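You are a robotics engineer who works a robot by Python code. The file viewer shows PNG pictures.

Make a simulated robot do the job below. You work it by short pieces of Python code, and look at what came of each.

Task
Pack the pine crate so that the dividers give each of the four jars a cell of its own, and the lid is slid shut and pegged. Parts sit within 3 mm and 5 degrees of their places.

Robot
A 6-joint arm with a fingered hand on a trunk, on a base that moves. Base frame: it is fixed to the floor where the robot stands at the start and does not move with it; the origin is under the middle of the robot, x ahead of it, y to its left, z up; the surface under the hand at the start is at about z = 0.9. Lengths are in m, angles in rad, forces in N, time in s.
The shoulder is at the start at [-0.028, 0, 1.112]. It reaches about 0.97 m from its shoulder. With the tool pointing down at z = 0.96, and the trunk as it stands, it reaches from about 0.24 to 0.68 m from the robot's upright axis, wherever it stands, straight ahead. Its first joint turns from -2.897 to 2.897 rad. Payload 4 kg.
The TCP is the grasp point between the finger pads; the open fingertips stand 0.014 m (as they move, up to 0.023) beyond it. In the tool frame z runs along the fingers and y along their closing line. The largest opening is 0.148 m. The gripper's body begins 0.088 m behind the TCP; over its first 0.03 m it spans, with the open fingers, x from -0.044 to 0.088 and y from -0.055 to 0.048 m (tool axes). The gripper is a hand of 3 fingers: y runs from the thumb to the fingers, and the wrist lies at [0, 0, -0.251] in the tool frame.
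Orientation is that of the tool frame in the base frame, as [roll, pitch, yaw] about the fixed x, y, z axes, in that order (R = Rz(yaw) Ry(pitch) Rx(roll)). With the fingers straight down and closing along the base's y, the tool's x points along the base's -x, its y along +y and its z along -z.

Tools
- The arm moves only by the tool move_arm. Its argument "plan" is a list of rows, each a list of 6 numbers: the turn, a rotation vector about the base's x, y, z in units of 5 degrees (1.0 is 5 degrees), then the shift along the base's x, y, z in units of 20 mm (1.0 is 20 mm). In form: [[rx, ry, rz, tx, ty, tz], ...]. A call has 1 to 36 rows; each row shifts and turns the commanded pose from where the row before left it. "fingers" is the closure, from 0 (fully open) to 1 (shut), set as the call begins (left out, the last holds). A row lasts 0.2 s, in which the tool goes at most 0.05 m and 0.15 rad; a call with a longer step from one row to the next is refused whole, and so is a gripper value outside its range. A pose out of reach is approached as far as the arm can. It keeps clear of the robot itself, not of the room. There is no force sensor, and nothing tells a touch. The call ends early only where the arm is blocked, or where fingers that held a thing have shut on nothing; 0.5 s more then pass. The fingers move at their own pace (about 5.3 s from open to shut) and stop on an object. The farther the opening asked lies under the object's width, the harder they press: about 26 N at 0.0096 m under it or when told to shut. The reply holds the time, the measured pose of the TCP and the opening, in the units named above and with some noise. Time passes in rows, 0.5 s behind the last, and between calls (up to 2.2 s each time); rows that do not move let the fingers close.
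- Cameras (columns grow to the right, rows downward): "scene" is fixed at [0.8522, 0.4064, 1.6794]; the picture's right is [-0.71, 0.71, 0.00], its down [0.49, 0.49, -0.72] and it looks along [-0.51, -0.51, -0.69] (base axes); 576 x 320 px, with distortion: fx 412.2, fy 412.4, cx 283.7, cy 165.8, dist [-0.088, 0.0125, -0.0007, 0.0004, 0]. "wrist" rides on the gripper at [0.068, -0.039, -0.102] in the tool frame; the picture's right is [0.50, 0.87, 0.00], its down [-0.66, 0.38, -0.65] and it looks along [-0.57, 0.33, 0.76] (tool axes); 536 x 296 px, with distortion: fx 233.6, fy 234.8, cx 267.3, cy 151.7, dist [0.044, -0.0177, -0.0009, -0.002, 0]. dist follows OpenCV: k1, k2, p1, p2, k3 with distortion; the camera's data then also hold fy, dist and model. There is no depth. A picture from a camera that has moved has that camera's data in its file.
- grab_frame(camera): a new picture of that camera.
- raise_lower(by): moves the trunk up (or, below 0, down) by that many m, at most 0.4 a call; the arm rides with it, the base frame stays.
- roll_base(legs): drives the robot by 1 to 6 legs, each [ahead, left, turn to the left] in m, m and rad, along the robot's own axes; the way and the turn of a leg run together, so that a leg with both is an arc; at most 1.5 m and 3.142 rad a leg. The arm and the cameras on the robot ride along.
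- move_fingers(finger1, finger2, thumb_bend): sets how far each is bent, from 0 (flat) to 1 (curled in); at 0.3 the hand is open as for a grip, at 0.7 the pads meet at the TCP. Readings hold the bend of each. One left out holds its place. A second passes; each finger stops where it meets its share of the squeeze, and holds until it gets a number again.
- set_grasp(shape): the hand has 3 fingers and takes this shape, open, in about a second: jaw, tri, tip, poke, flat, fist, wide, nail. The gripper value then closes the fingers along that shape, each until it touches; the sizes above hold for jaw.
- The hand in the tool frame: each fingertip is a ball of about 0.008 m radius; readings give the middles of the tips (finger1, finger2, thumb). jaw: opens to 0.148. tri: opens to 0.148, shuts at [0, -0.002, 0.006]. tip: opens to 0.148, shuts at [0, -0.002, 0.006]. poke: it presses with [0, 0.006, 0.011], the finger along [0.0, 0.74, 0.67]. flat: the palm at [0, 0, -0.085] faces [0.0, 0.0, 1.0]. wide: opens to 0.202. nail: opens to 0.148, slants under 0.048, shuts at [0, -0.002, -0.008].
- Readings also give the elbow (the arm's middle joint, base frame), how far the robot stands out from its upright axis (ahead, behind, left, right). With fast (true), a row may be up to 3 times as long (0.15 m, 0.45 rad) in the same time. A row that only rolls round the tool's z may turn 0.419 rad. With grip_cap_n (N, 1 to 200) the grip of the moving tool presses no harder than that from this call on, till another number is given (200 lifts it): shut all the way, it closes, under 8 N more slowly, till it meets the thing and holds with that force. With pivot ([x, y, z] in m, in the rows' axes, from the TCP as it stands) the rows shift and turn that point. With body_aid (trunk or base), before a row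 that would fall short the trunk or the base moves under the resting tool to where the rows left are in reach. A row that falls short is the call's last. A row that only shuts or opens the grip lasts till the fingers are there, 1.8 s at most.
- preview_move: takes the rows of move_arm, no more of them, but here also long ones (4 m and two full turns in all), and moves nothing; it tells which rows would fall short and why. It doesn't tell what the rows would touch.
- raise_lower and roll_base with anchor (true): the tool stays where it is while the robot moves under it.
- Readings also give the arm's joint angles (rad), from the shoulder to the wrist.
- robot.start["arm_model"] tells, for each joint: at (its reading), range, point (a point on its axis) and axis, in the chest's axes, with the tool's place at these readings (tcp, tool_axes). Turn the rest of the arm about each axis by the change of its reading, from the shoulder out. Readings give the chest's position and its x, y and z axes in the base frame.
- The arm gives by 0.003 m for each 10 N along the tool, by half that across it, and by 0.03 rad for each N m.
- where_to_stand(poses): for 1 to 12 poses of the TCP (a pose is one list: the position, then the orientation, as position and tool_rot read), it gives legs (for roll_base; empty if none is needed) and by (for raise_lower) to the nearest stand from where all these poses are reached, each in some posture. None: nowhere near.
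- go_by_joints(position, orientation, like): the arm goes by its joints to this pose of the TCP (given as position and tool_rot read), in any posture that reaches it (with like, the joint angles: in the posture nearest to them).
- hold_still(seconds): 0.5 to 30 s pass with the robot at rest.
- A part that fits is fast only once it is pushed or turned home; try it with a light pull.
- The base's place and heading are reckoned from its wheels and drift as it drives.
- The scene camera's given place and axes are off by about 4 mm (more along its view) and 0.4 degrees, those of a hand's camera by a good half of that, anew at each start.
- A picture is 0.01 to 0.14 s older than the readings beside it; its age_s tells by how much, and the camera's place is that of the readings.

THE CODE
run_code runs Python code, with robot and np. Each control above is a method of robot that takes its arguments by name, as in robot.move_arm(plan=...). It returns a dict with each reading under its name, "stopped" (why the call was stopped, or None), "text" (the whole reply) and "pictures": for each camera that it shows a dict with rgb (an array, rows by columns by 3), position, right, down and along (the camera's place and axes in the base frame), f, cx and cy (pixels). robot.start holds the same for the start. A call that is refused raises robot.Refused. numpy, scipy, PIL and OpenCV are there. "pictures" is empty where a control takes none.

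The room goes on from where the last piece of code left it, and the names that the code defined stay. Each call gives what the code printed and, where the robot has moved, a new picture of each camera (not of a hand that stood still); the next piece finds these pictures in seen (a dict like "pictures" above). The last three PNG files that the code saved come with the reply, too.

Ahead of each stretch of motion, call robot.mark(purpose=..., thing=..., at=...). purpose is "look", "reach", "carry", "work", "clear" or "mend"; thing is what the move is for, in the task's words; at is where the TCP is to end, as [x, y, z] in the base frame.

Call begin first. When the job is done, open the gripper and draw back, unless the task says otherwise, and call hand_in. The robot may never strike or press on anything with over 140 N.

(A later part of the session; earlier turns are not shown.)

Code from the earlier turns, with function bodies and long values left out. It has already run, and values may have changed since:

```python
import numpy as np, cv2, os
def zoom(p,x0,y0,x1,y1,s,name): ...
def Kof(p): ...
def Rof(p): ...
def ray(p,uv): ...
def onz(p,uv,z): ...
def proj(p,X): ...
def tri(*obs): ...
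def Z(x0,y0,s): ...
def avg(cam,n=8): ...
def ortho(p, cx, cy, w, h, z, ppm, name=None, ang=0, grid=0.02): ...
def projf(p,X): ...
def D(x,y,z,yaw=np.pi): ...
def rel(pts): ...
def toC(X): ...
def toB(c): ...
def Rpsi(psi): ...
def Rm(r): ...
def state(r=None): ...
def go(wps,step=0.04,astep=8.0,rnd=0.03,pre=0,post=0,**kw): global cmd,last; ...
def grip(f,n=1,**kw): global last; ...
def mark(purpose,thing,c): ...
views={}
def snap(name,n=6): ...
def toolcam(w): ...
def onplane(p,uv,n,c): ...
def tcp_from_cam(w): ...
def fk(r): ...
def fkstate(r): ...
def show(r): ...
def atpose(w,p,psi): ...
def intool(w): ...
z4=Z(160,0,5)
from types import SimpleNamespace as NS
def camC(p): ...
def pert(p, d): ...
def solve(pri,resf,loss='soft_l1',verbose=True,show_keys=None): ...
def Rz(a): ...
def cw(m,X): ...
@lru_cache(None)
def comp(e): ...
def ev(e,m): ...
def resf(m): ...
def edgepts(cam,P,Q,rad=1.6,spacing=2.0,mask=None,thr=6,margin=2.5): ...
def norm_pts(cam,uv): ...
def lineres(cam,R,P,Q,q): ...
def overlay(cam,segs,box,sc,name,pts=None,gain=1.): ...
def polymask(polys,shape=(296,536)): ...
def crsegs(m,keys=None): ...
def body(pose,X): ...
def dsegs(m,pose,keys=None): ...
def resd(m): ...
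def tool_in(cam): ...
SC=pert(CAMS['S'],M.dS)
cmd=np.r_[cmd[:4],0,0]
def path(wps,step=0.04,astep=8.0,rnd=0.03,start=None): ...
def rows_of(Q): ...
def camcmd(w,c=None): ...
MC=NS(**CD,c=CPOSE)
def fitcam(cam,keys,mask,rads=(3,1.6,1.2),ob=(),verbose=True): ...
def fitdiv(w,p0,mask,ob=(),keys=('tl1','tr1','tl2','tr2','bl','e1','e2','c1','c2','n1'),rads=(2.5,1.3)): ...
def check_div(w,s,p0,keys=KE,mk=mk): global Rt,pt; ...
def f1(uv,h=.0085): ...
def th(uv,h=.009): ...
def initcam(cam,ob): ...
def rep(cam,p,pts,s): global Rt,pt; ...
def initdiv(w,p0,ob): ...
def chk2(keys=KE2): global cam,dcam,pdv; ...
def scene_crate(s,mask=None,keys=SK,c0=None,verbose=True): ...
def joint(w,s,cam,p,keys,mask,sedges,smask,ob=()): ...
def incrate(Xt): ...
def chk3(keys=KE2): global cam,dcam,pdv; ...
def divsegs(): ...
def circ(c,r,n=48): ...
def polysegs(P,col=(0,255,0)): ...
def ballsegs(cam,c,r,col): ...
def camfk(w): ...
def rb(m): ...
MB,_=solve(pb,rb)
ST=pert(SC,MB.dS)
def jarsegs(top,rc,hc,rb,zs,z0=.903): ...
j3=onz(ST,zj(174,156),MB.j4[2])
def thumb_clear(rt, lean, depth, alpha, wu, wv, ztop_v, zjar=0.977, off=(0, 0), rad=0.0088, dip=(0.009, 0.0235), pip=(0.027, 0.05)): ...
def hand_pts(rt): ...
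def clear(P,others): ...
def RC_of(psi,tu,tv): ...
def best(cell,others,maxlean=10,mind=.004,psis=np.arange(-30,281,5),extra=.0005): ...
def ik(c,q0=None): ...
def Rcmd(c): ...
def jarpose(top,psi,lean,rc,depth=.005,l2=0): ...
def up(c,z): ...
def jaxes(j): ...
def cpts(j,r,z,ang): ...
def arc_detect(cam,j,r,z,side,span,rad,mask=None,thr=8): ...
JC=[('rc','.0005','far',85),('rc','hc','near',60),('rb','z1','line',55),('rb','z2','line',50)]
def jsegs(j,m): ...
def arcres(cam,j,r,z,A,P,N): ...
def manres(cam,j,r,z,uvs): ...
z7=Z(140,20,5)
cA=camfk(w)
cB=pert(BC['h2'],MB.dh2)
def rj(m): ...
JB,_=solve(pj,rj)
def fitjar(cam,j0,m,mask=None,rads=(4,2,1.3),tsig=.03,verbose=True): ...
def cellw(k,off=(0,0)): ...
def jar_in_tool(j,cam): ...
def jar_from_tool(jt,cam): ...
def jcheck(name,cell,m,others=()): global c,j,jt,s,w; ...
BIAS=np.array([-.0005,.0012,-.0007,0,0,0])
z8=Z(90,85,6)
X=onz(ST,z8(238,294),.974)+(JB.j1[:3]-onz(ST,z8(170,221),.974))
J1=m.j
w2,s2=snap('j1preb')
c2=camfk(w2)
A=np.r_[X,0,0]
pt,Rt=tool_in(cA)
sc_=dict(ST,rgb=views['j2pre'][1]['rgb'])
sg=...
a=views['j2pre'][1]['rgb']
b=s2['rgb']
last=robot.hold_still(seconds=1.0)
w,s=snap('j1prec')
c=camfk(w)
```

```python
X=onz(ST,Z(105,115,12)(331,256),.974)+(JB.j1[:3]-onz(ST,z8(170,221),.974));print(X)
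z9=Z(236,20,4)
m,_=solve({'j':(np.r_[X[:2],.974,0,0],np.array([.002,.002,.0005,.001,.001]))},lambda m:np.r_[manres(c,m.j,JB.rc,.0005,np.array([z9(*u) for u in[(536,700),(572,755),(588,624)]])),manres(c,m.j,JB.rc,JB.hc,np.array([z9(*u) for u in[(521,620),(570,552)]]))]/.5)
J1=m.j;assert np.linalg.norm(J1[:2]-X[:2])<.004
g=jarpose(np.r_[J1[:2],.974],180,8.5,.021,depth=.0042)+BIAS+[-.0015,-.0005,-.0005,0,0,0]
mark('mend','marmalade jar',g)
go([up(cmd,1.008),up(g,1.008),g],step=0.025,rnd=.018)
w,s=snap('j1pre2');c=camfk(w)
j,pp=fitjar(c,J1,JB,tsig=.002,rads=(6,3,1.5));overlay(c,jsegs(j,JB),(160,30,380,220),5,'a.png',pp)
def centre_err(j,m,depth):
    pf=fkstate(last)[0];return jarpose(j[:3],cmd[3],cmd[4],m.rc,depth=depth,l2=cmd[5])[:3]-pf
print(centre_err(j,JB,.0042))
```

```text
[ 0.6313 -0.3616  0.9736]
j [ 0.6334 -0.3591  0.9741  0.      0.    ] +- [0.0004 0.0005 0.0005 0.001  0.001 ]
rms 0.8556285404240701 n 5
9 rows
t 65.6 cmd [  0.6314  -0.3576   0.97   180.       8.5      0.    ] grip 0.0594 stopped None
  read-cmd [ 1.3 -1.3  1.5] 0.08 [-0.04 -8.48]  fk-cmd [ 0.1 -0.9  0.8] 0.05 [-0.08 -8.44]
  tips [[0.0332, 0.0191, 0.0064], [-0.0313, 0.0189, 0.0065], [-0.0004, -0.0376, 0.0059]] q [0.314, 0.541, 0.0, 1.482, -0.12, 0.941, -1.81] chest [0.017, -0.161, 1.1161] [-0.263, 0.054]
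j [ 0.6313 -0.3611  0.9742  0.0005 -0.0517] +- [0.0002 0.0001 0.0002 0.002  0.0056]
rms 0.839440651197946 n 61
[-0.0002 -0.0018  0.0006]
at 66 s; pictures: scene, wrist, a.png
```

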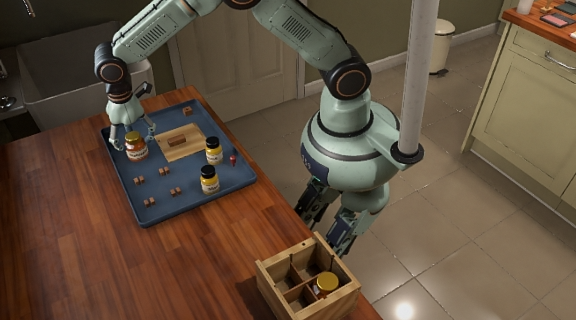

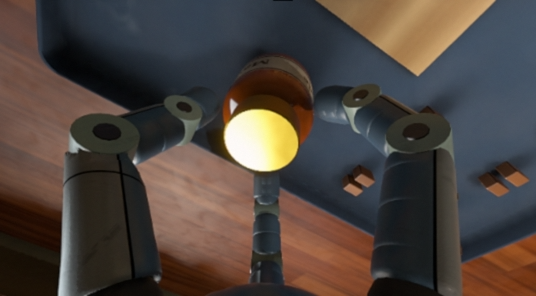

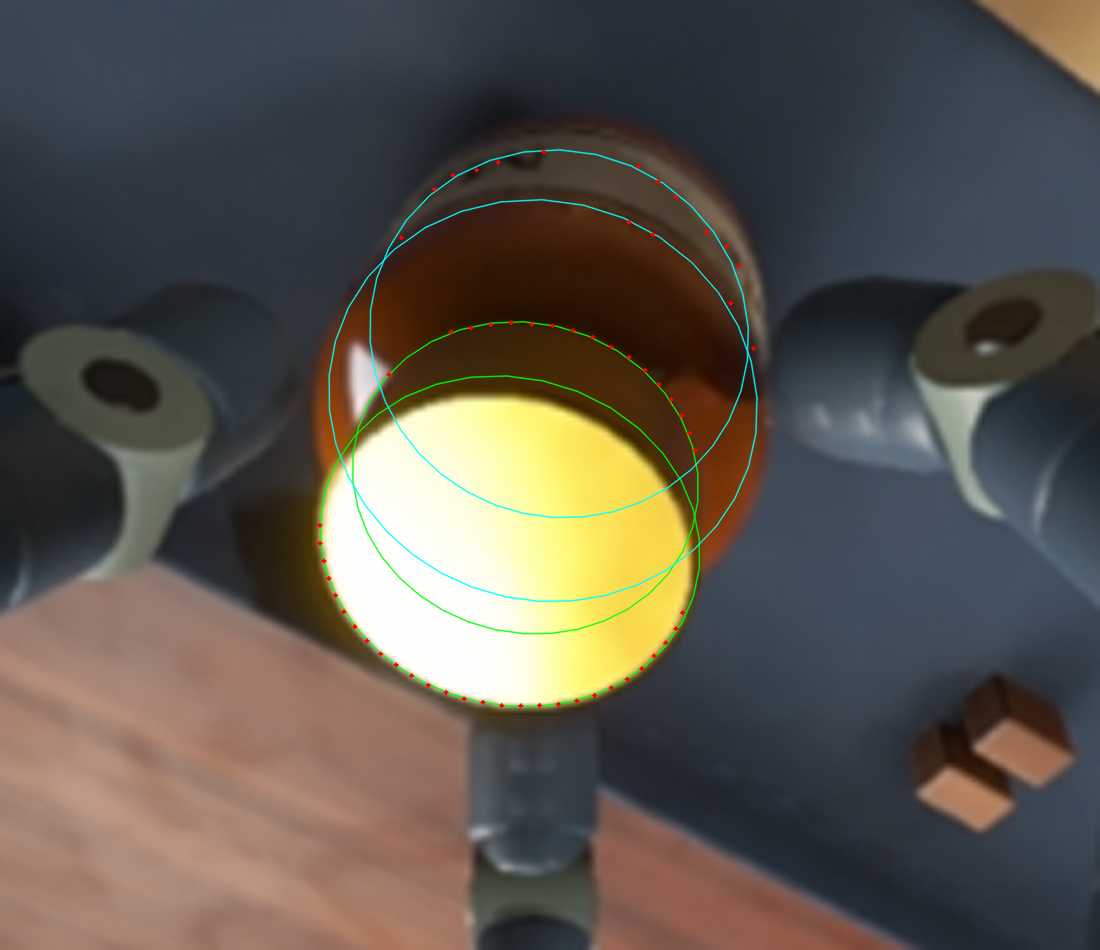

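```python
mark('reach','marmalade jar',cmd+[.0006,-.0014,.0002,0,0,0])
go([cmd+[.0006,-.0014,.0002,0,0,0]],post=4,fingers=1.0)
w,s=snap('j1grip');c=camfk(w)
def bright(cam,g=1.8): return dict(cam,rgb=(255*(cam['rgb']/255.)**(1/g)).astype(np.uint8))
j,pp=fitjar(bright(c),np.array([.632,-.360,.9745,-.02,0]),JB,rads=(3,2,1.3));overlay(bright(c),jsegs(j,JB),(160,30,380,220),5,'a.png',pp);jt=jar_in_tool(j,c)
g=jarpose(cellw('FL',(.001,.001)),312,8.5,.021,depth=.0042)+BIAS;print(g)
WP=[up(cmd,1.02),[.625,-.32,1.082,190,8.5,0],up(g,1.08)]
print(robot.preview_move(plan=rows_of(path(WP,.04,8.3,[.02,.04])))['text'],ik(up(g,1.08)),ik(g))
```

```text
5 rows
t 67.0 cmd [  0.632   -0.359    0.9702 180.       8.5      0.    ] grip 0.0382 stopped None
  read-cmd [ 1.7 -2.5  1.6] 0.08 [-0.04 -8.37]  fk-cmd [ 0.6 -1.8  1.1] -0.01 [-0.09 -8.35]
  tips [[0.0241, 0.0136, 0.006], [-0.0218, 0.012, 0.0063], [-0.0002, -0.026, 0.0049]] q [0.318, 0.545, 0.0, 1.473, -0.117, 0.946, -1.815] chest [0.0171, -0.1611, 1.1161] [-0.263, 0.054]
j [ 0.6311 -0.3615  0.9753 -0.0141 -0.0009] +- [0.0002 0.0001 0.0002 0.0081 0.005 ]
rms 0.7223238065311505 n 65
[  0.4952   0.2808   0.9733 312.       8.5      0.    ]
every row is in reach
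fingertips at the last pose, as now bent (base frame): [[0.548, 0.129, 1.074], [0.528, 0.17, 1.074], [0.572, 0.169, 1.081]] (array([-0.862,  0.438,  1.398, -0.145,  1.067, -2.962]), np.float64(0.0)) (array([-0.841,  0.546,  1.538, -0.167,  0.819, -2.938]), np.float64(0.0))
at 67 s; pictures: scene, wrist, a.png
```

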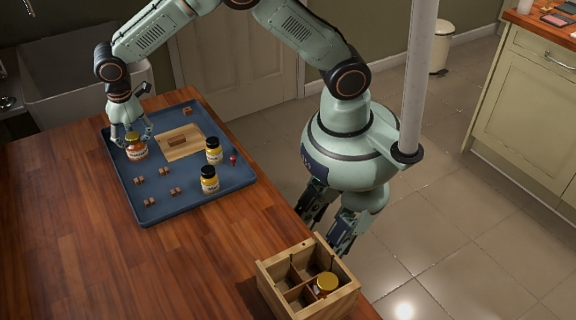

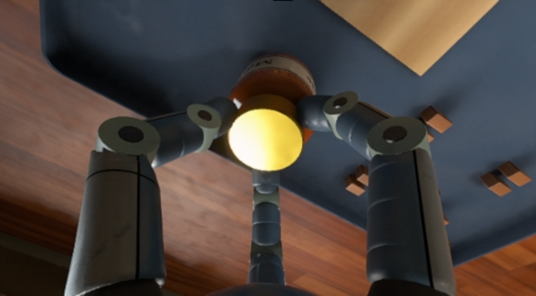

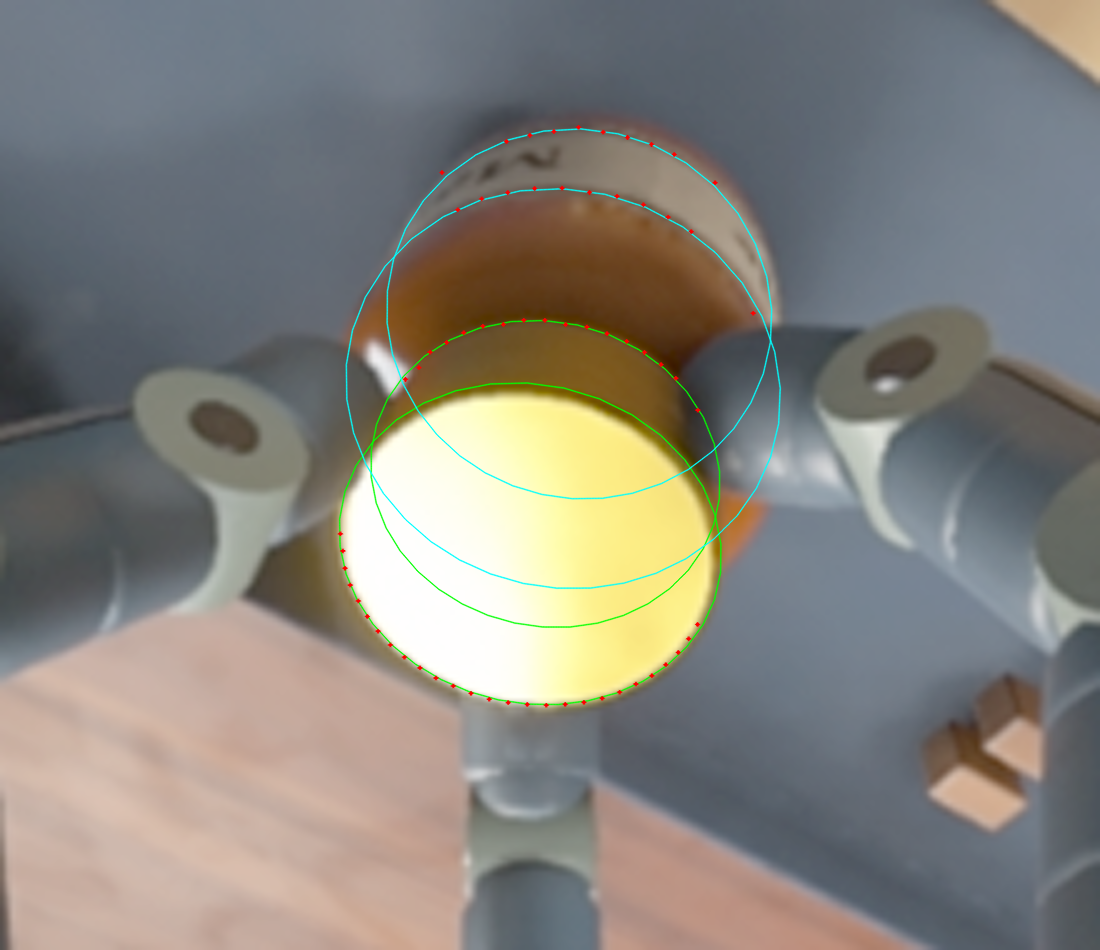

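```python
mark('carry','marmalade jar',g)
go(WP,step=0.04,astep=8.3,rnd=[.02,.04])
_fit=fitjar
def fitjar(cam,*a,**k): return _fit(bright(cam,1.5),*a,**k)
jcheck('j1crate','FL',JB,['NL'])
```

```text
21 rows
t 71.8 cmd [  0.4952   0.2808   1.08   312.       8.5      0.    ] grip 0.0381 stopped None
  read-cmd [ 2.8 -0.5  0.9] 0.04 [6.43 5.79]  fk-cmd [3.  0.1 0.2] 0.00 [6.39 5.57]
  tips [[0.0237, 0.0139, 0.005], [-0.0205, 0.0115, 0.0057], [-0.0002, -0.026, 0.0049]] q [-0.859, 0.443, 0.0, 1.388, -0.147, 1.072, -2.965] chest [0.0171, -0.1611, 1.1161] [-0.263, 0.054]
crate moved mm [-0.31  0.39] deg -0.41
j [ 0.4993  0.2804  1.0841 -0.0231 -0.022 ] +- [0.0002 0.0002 0.0002 0.0089 0.0053]
rms 0.7260154722733578 n 60
top off [  2.   -0.7 107.3] bottom off [ 3.6 -2.3]
  at 0 mm clear f1,f2,th [13.2  1.1 -3.7]
  at 0.002 mm clear f1,f2,th [13.2  2.  -2.9]
  at 0.004 mm clear f1,f2,th [13.2  3.1 -2.4]
  at 0.006 mm clear f1,f2,th [13.2  4.5 -2. ]
  at 0.008 mm clear f1,f2,th [13.2  6.  -1.6]
  at 0.01 mm clear f1,f2,th [13.2  7.4 -1.1]
at 72 s; pictures: scene, wrist, a.png, b.png
```

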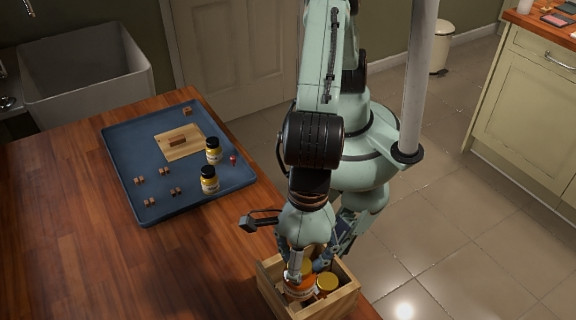

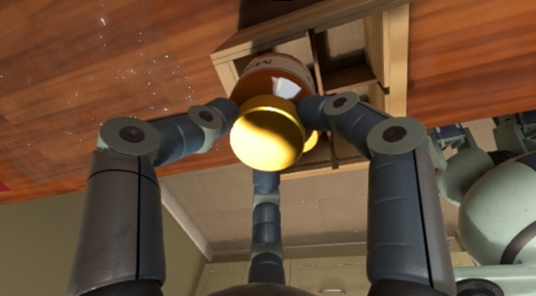

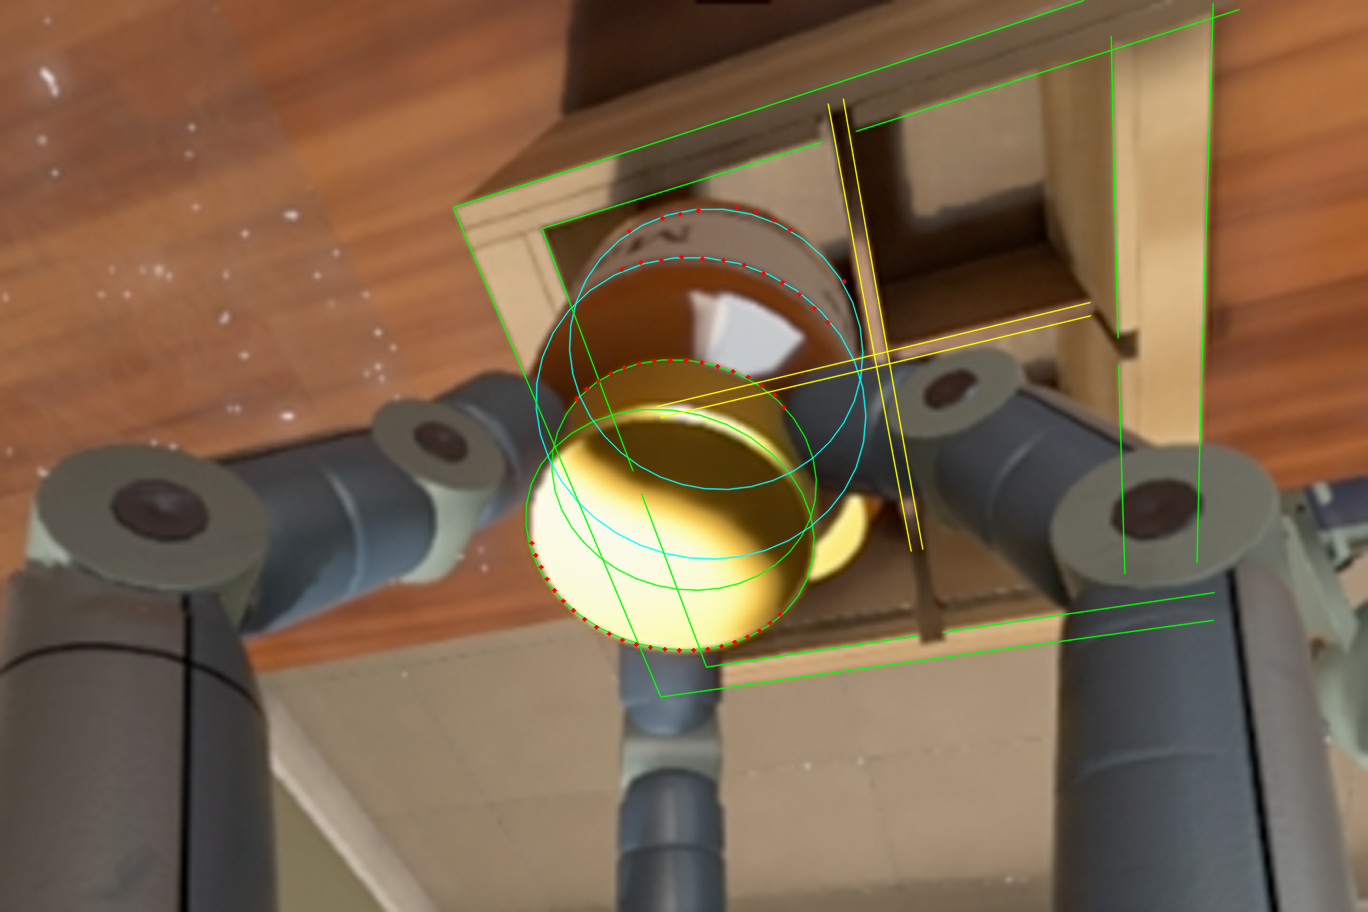

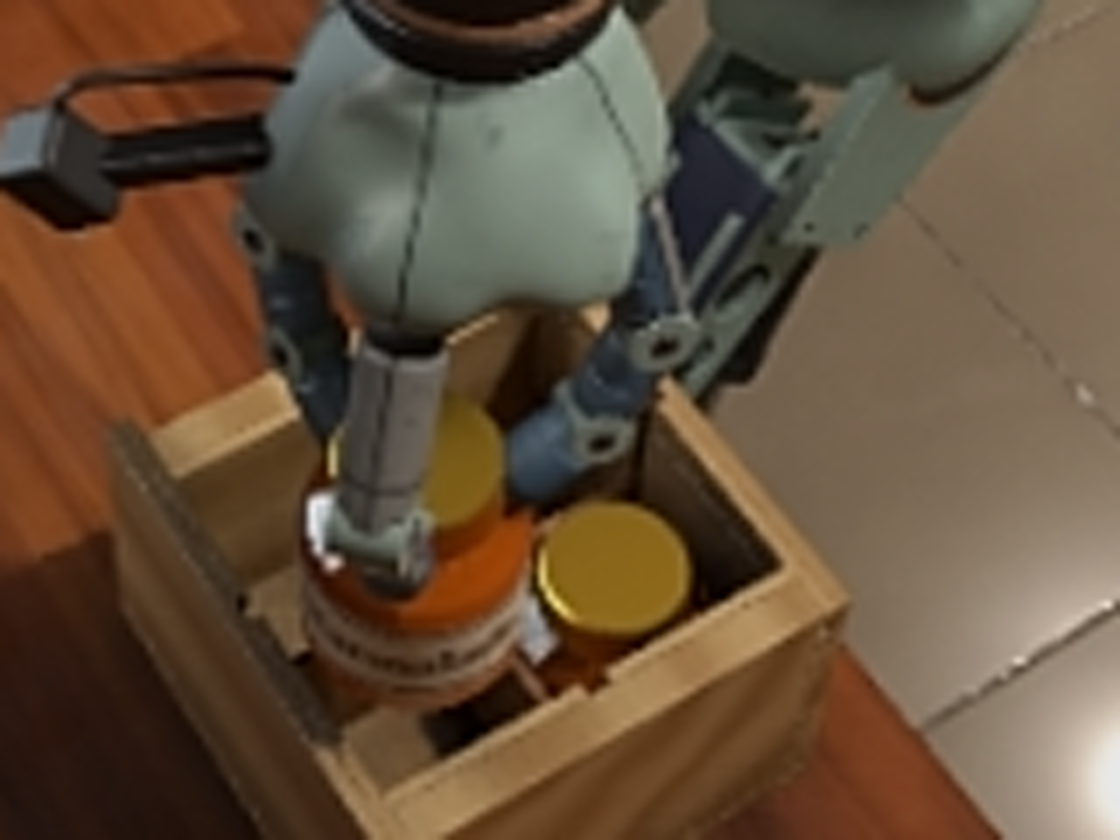

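```python
def fitjar2(cams,j0,m,rads=(2,1.3)):
    j=j0.copy()
    for rad in rads:
        ob=[(cam,float(ev(r,m)),float(ev(z,m)),*arc_detect(bright(cam,1.5),j,float(ev(r,m)),float(ev(z,m)),side,span,rad)) for cam in cams for r,z,side,span in JC];ob=[o for o in ob if len(o[3])]
        mm,_=solve({'j':(j0,np.array([.003,.003,.0015,.03,.03])),'ds':(np.zeros(3),.0008)},lambda x:np.concatenate([arcres(o[0],x.j+(np.r_[x.ds,0,0] if o[0] is cams[1] else 0),*o[1:])/.4 for o in ob]),loss='cauchy',verbose=rad==rads[-1]);j=mm.j
    return j
sc_=dict(SC,rgb=s['rgb']);j=fitjar2([c,sc_],j,JB);jt=jar_in_tool(j,c)
def aim(cell,want=(0,0),h=.05):
    off=(j[:3]-jaxes(j)[:,2]*h-cellw(cell))[:2];e=(fkstate(last)[0]-cmd[:3])[:2];d=np.array(want)-off+(e-[.0007,-.0011]);print('off',off,'delta',d);return cmd+np.r_[d,0,0,0,0]
overlay(sc_,jsegs(j,JB),(260,235,350,320),11,'c.png')
g=aim('FL',(-.0004,-.0004))
go([up(g,1.07),up(g,1.029)],step=0.014,rnd=.005)
jcheck('j1mid','FL',JB,['NL'])
```

```text
j [ 0.4992  0.2801  1.0842 -0.0006 -0.0283] +- [0.0001 0.0002 0.0002 0.0077 0.0048]
ds [ 0.0001 -0.0008  0.0004] +- [0.0003 0.0004 0.0008]
rms 1.2630949668584597 n 121
off [ 0.0033 -0.0011] delta [-0.0015  0.0019]
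7 rows
t 73.4 cmd [  0.4937   0.2827   1.029  312.       8.5      0.    ] grip 0.0381 stopped None
  read-cmd [1.5 0.  1.2] 0.04 [6.43 5.79]  fk-cmd [0.8 0.9 2.4] -0.11 [6.47 5.73]
  tips [[0.0237, 0.0139, 0.005], [-0.0205, 0.0115, 0.0057], [-0.0002, -0.026, 0.0049]] q [-0.857, 0.482, 0.0, 1.47, -0.157, 0.949, -2.944] chest [0.0171, -0.1609, 1.1161] [-0.263, 0.054]
crate moved mm [-0.51  0.45] deg -0.44
j [ 0.4957  0.283   1.0348 -0.0129  0.0031] +- [0.0002 0.0002 0.0002 0.0064 0.005 ]
rms 0.772761441602217 n 58
top off [-1.3  1.9 58. ] bottom off [-1.5  0.9]
  at 0 mm clear f1,f2,th [16.7 -0.5 -2.7]
  at 0.002 mm clear f1,f2,th [16.7  0.6 -1.9]
  at 0.004 mm clear f1,f2,th [16.7  1.9 -1.5]
  at 0.006 mm clear f1,f2,th [16.7  3.3 -1.1]
  at 0.008 mm clear f1,f2,th [16.7  4.8 -0.8]
  at 0.01 mm clear f1,f2,th [16.7  6.2 -0.4]
at 73 s; pictures: scene, wrist, c.png, a.png, b.png
```

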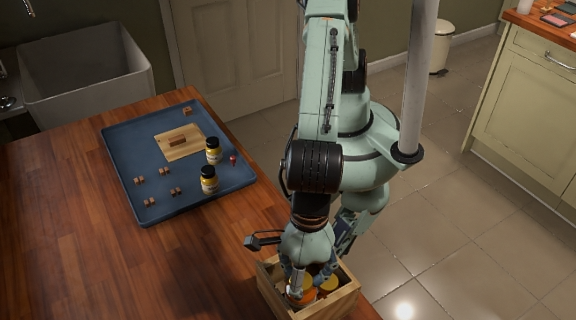

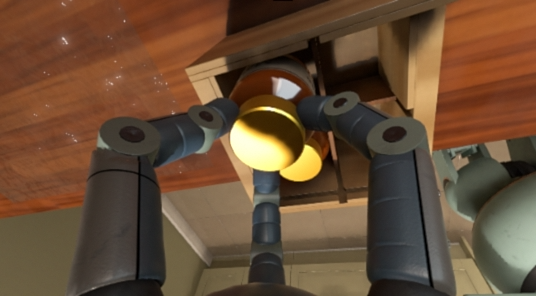

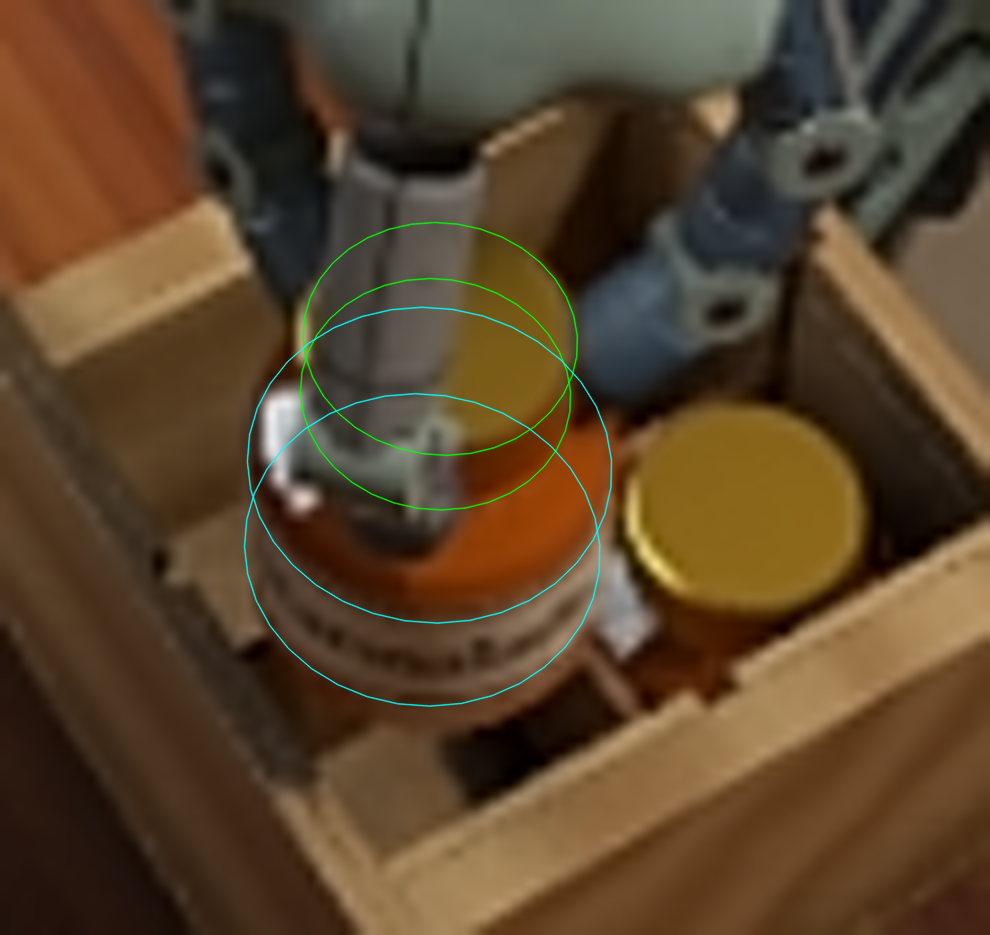

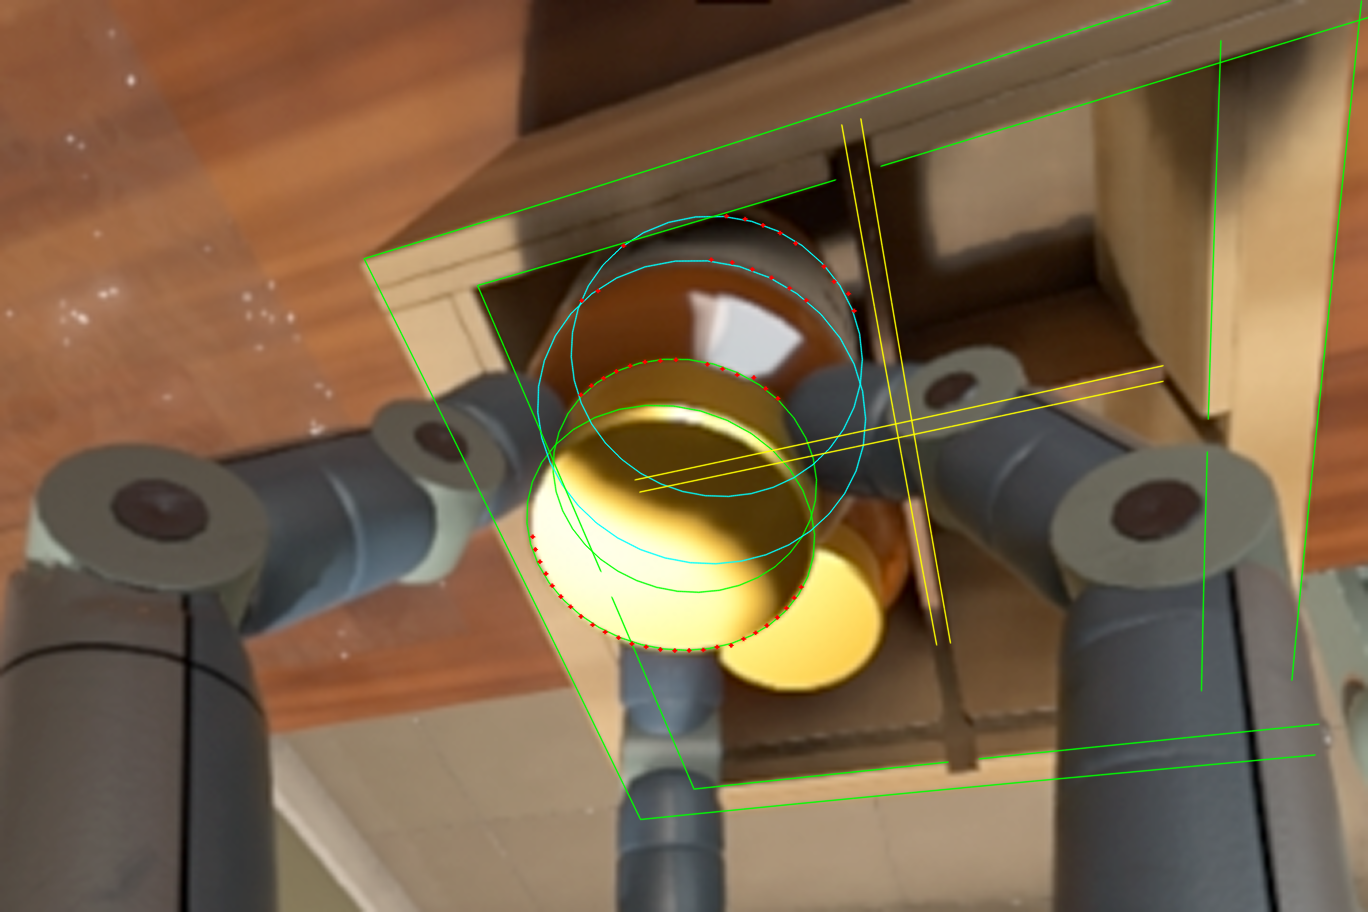

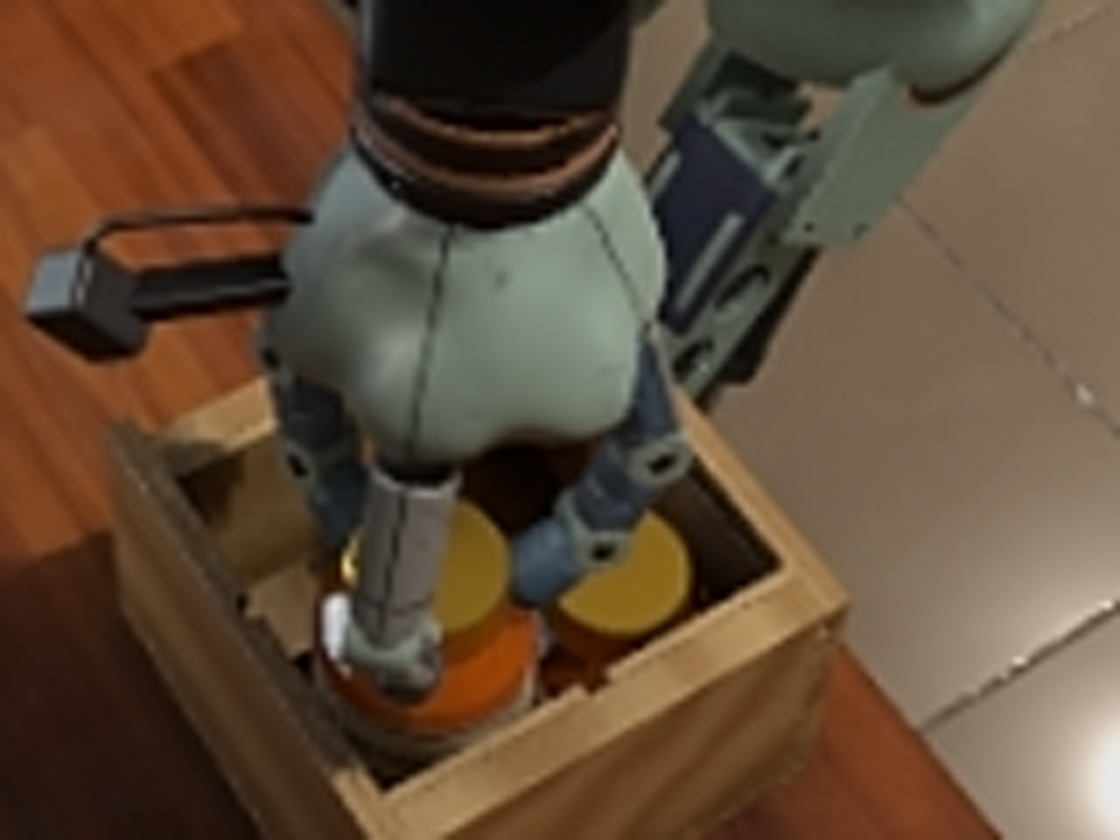

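```python
g=cmd+[0,-.0017,0,0,0,0]
go([up(g,1.024),up(g,.988)],step=0.01,rnd=.003)
jcheck('j1in','FL',JB,['NL'])
```

```text
7 rows
t 75.1 cmd [  0.4937   0.281    0.988  312.       8.5      0.    ] grip 0.038 stopped None
  read-cmd [2.4 0.2 3.8] 0.04 [6.43 5.79]  fk-cmd [1.6 0.2 2.2] -0.05 [6.43 5.65]
  tips [[0.0237, 0.0139, 0.005], [-0.0205, 0.0115, 0.0057], [-0.0008, -0.0246, 0.0049]] q [-0.845, 0.525, 0.0, 1.522, -0.166, 0.855, -2.939] chest [0.0172, -0.1609, 1.1161] [-0.263, 0.054]
crate moved mm [-0.33  0.4 ] deg -0.4
j [ 0.4966  0.2807  0.9937 -0.0281  0.0241] +- [0.0002 0.0002 0.0002 0.0114 0.0121]
rms 0.7746681249272842 n 49
top off [-0.6 -0.4 16.9] bottom off [-2.3 -2.4]
  at 0 mm clear f1,f2,th [16.  -1.   0.1]
  at 0.002 mm clear f1,f2,th [16.   0.2  0.6]
  at 0.004 mm clear f1,f2,th [16.   1.6  1.4]
  at 0.006 mm clear f1,f2,th [16.   3.   1.8]
  at 0.008 mm clear f1,f2,th [16.   4.5  2.3]
  at 0.01 mm clear f1,f2,th [16.   6.   2.7]
at 75 s; pictures: scene, wrist, a.png, b.png
```

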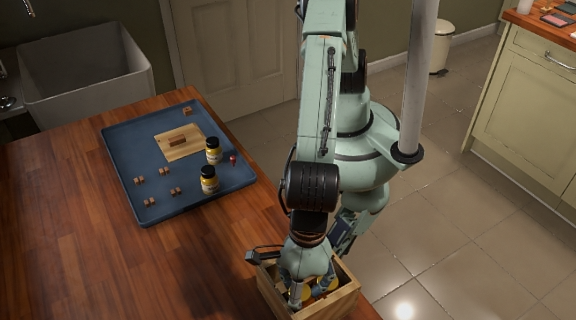

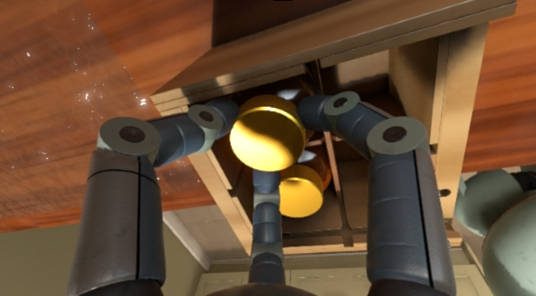

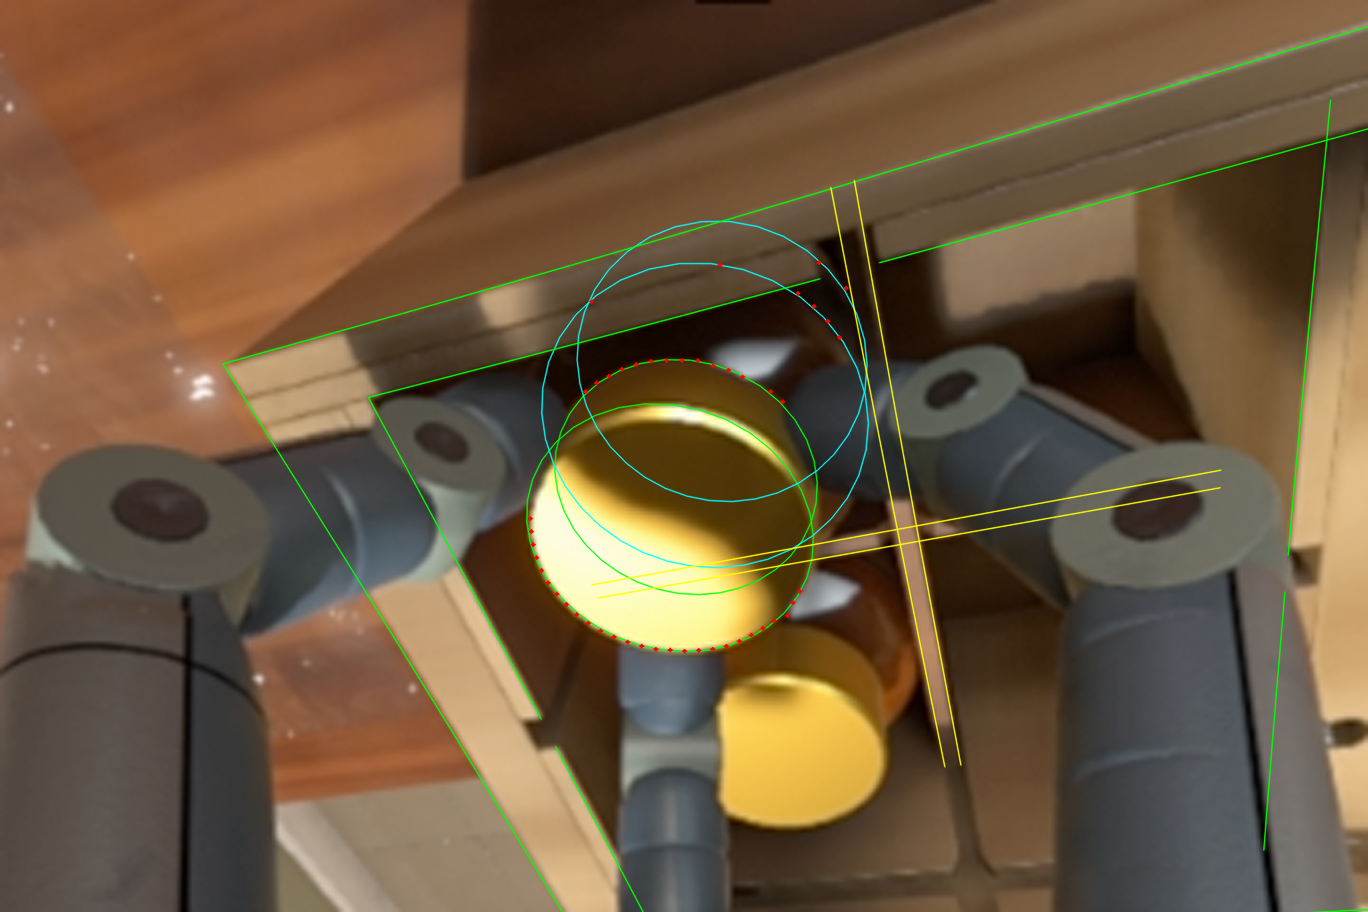

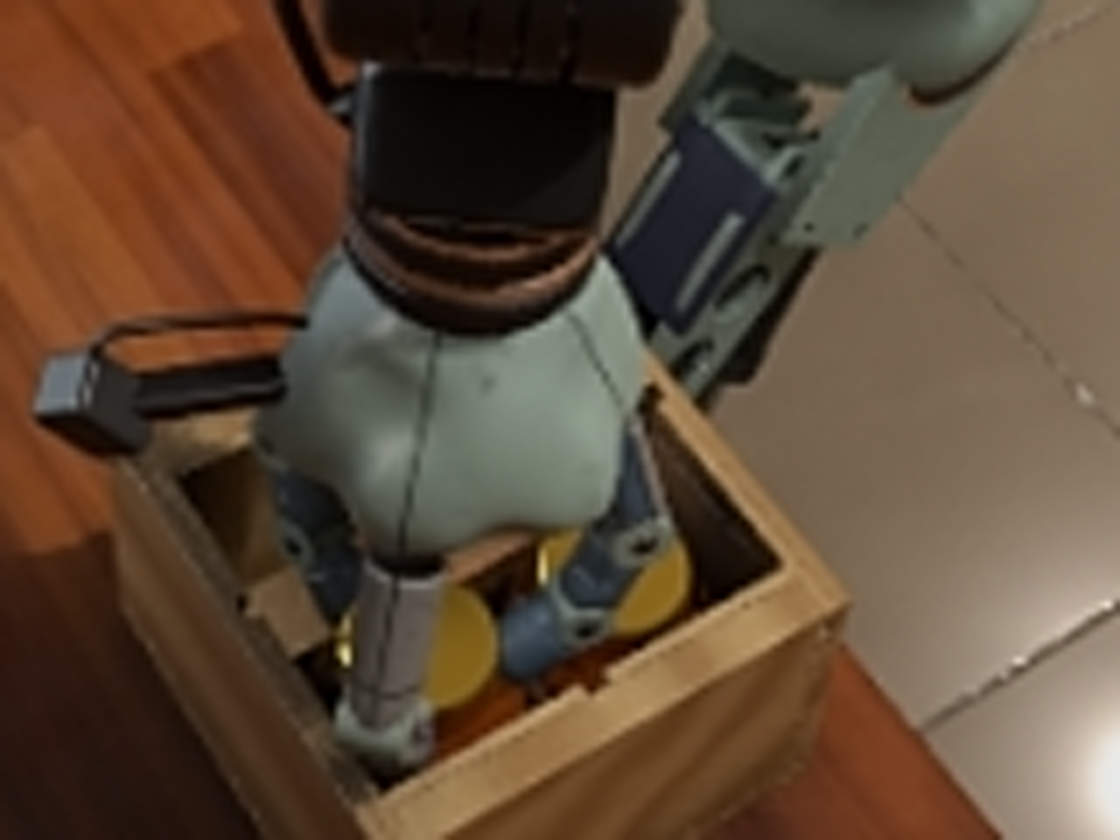

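```python
go([cmd+[-.0004,-.0006,-.0125,0,0,0]],step=0.008)
g=cmd+[-.0009,-.0009,0,0,0,0]
mark('clear','marmalade jar',up(g,1.025))
def release(d,f,z=1.025):
    global cmd,last
    Q=np.r_[[cmd,cmd+d],path([up(cmd+d,z)],0.025,start=cmd+d)];last=robot.move_arm(plan=rows_of(Q),fingers=f);cmd=Q[-1].copy();show(last)
release(np.array([-.0009,-.0009,0,0,0,0]),0.703)
def placed(name,cells):
    global w,s,c
    w,s=snap(name);c=camfk(w);MC.c=scene_crate(s,None);sg=[];pp=[]
    for k,m in cells:
        j,p=fitjar(c,np.r_[cellw(k),0,0],m,tsig=.001,verbose=False);print(k,((j[:3]-cellw(k))*1e3).round(1),j[3:]);sg+=jsegs(j,m)[:72];pp.append(p)
    overlay(c,sg+crsegs(MC,['nearO','farO','backO','nearI1','nearI2','farI1','farI2','backI1','backI2','frontO','frontI1','frontI2']),(90,0,450,240),3.8,'a.png',np.concatenate(pp),gain=1.3)
placed('j1done',[('FL',JB)])
overlay(dict(ST,rgb=s['rgb']),jarsegs(j3,.0175,.016,.023,.028)+jarsegs(MB.j4,.0175,.016,.023,.028),(140,100,270,215),8,'b.png')
```

```text
4 rows
t 76.1 cmd [  0.4933   0.2804   0.9755 312.       8.5      0.    ] grip 0.038 stopped None
  read-cmd [1.2 0.1 3.7] -0.07 [6.4  5.82]  fk-cmd [1.2 0.  2.5] -0.12 [6.26 5.77]
  tips [[0.0237, 0.0139, 0.005], [-0.0205, 0.0115, 0.0057], [-0.0005, -0.0263, 0.005]] q [-0.841, 0.538, 0.0, 1.538, -0.164, 0.826, -2.939] chest [0.017, -0.161, 1.1162] [-0.263, 0.054]
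t 77.8 cmd [  0.4924   0.2795   1.025  312.       8.5      0.    ] grip 0.0445 stopped None
  read-cmd [ 0.8 -1.   3.2] -0.13 [6.51 5.61]  fk-cmd [ 1.1 -0.2  1.9] -0.13 [6.47 5.78]
  tips [[0.0262, 0.0144, 0.0067], [-0.0264, 0.0155, 0.0065], [-0.0004, -0.0303, 0.0061]] q [-0.852, 0.476, 0.0, 1.494, -0.157, 0.93, -2.946] chest [0.017, -0.1611, 1.1161] [-0.263, 0.054]
crate moved mm [-0.38  0.32] deg -0.44
FL [-1.6  0.9  0.2] [-0.      0.0001]
at 78 s; pictures: scene, wrist, a.png, b.png
```

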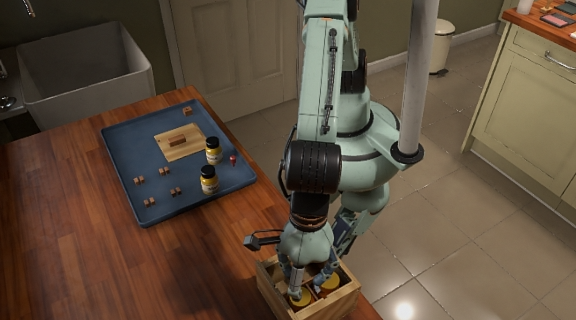

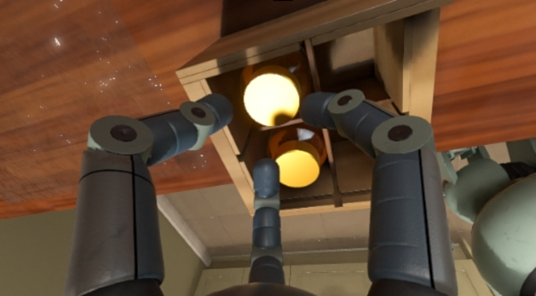

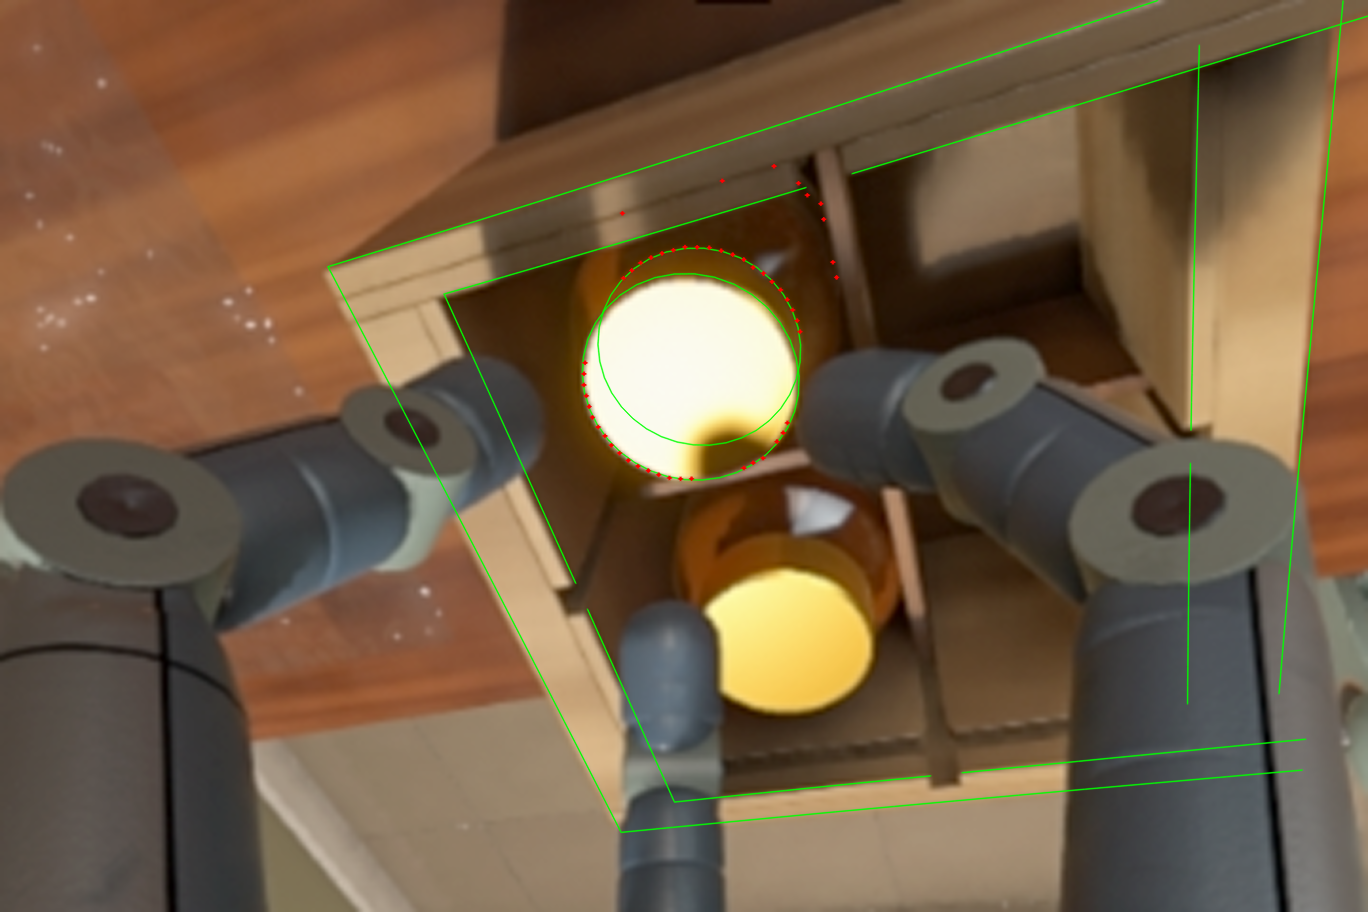

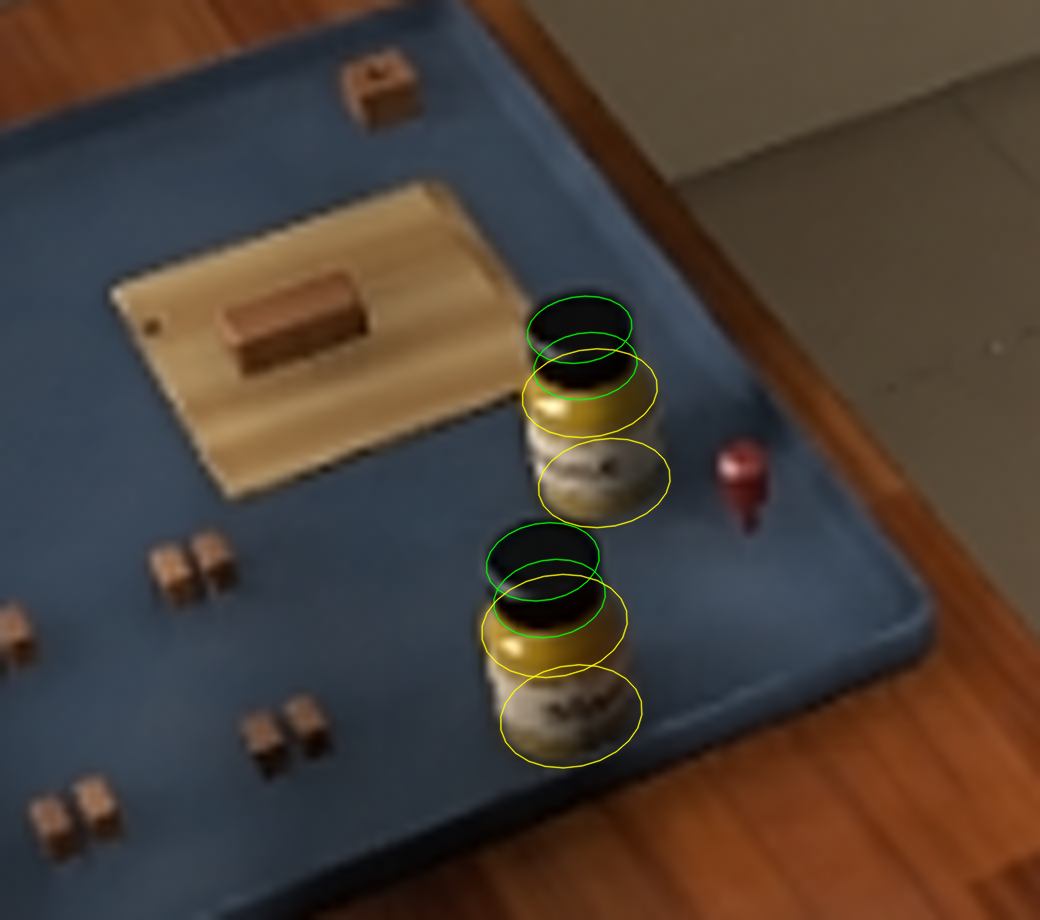

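```python
BIAS=np.array([-.001,.0008,-.0015,0,0,0])
g=jarpose([.5061,-.1291,.9735],235,7.5,.0175,depth=.0045,l2=3.5)+BIAS
mark('reach','mustard jar',g)
go([up(g,1.025),g],step=0.045,astep=8.3,rnd=.025,fingers=0.64)
w,s=snap('j4pre');c=camfk(w);MC.c=scene_crate(s)
JS=NS(rc=.0175,hc=JB.hc,rb=.0229,z1=JB.z1,z2=JB.z2)
overlay(c,jsegs(np.array([.5061,-.1291,.9735,0,0]),JS),(180,40,360,200),6,'a.png',gain=1.5)
```

```text
13 rows
t 80.9 cmd [  0.5043  -0.1282   0.9699 235.       7.5      3.5   ] grip 0.0536 stopped None
  read-cmd [2.5 1.2 0.1] 0.21 [ 7.96 -1.31]  fk-cmd [1.7 0.7 1.2] 0.25 [ 8.12 -1.21]
  tips [[0.0293, 0.0165, 0.0062], [-0.0301, 0.0167, 0.0059], [-0.0003, -0.0351, 0.0057]] q [-0.079, 0.131, 0.0, 2.178, -0.084, 0.55, -2.382] chest [0.0171, -0.161, 1.1161] [-0.263, 0.054]
crate moved mm [-0.26  0.27] deg -0.28
at 81 s; pictures: scene, wrist, a.png
```

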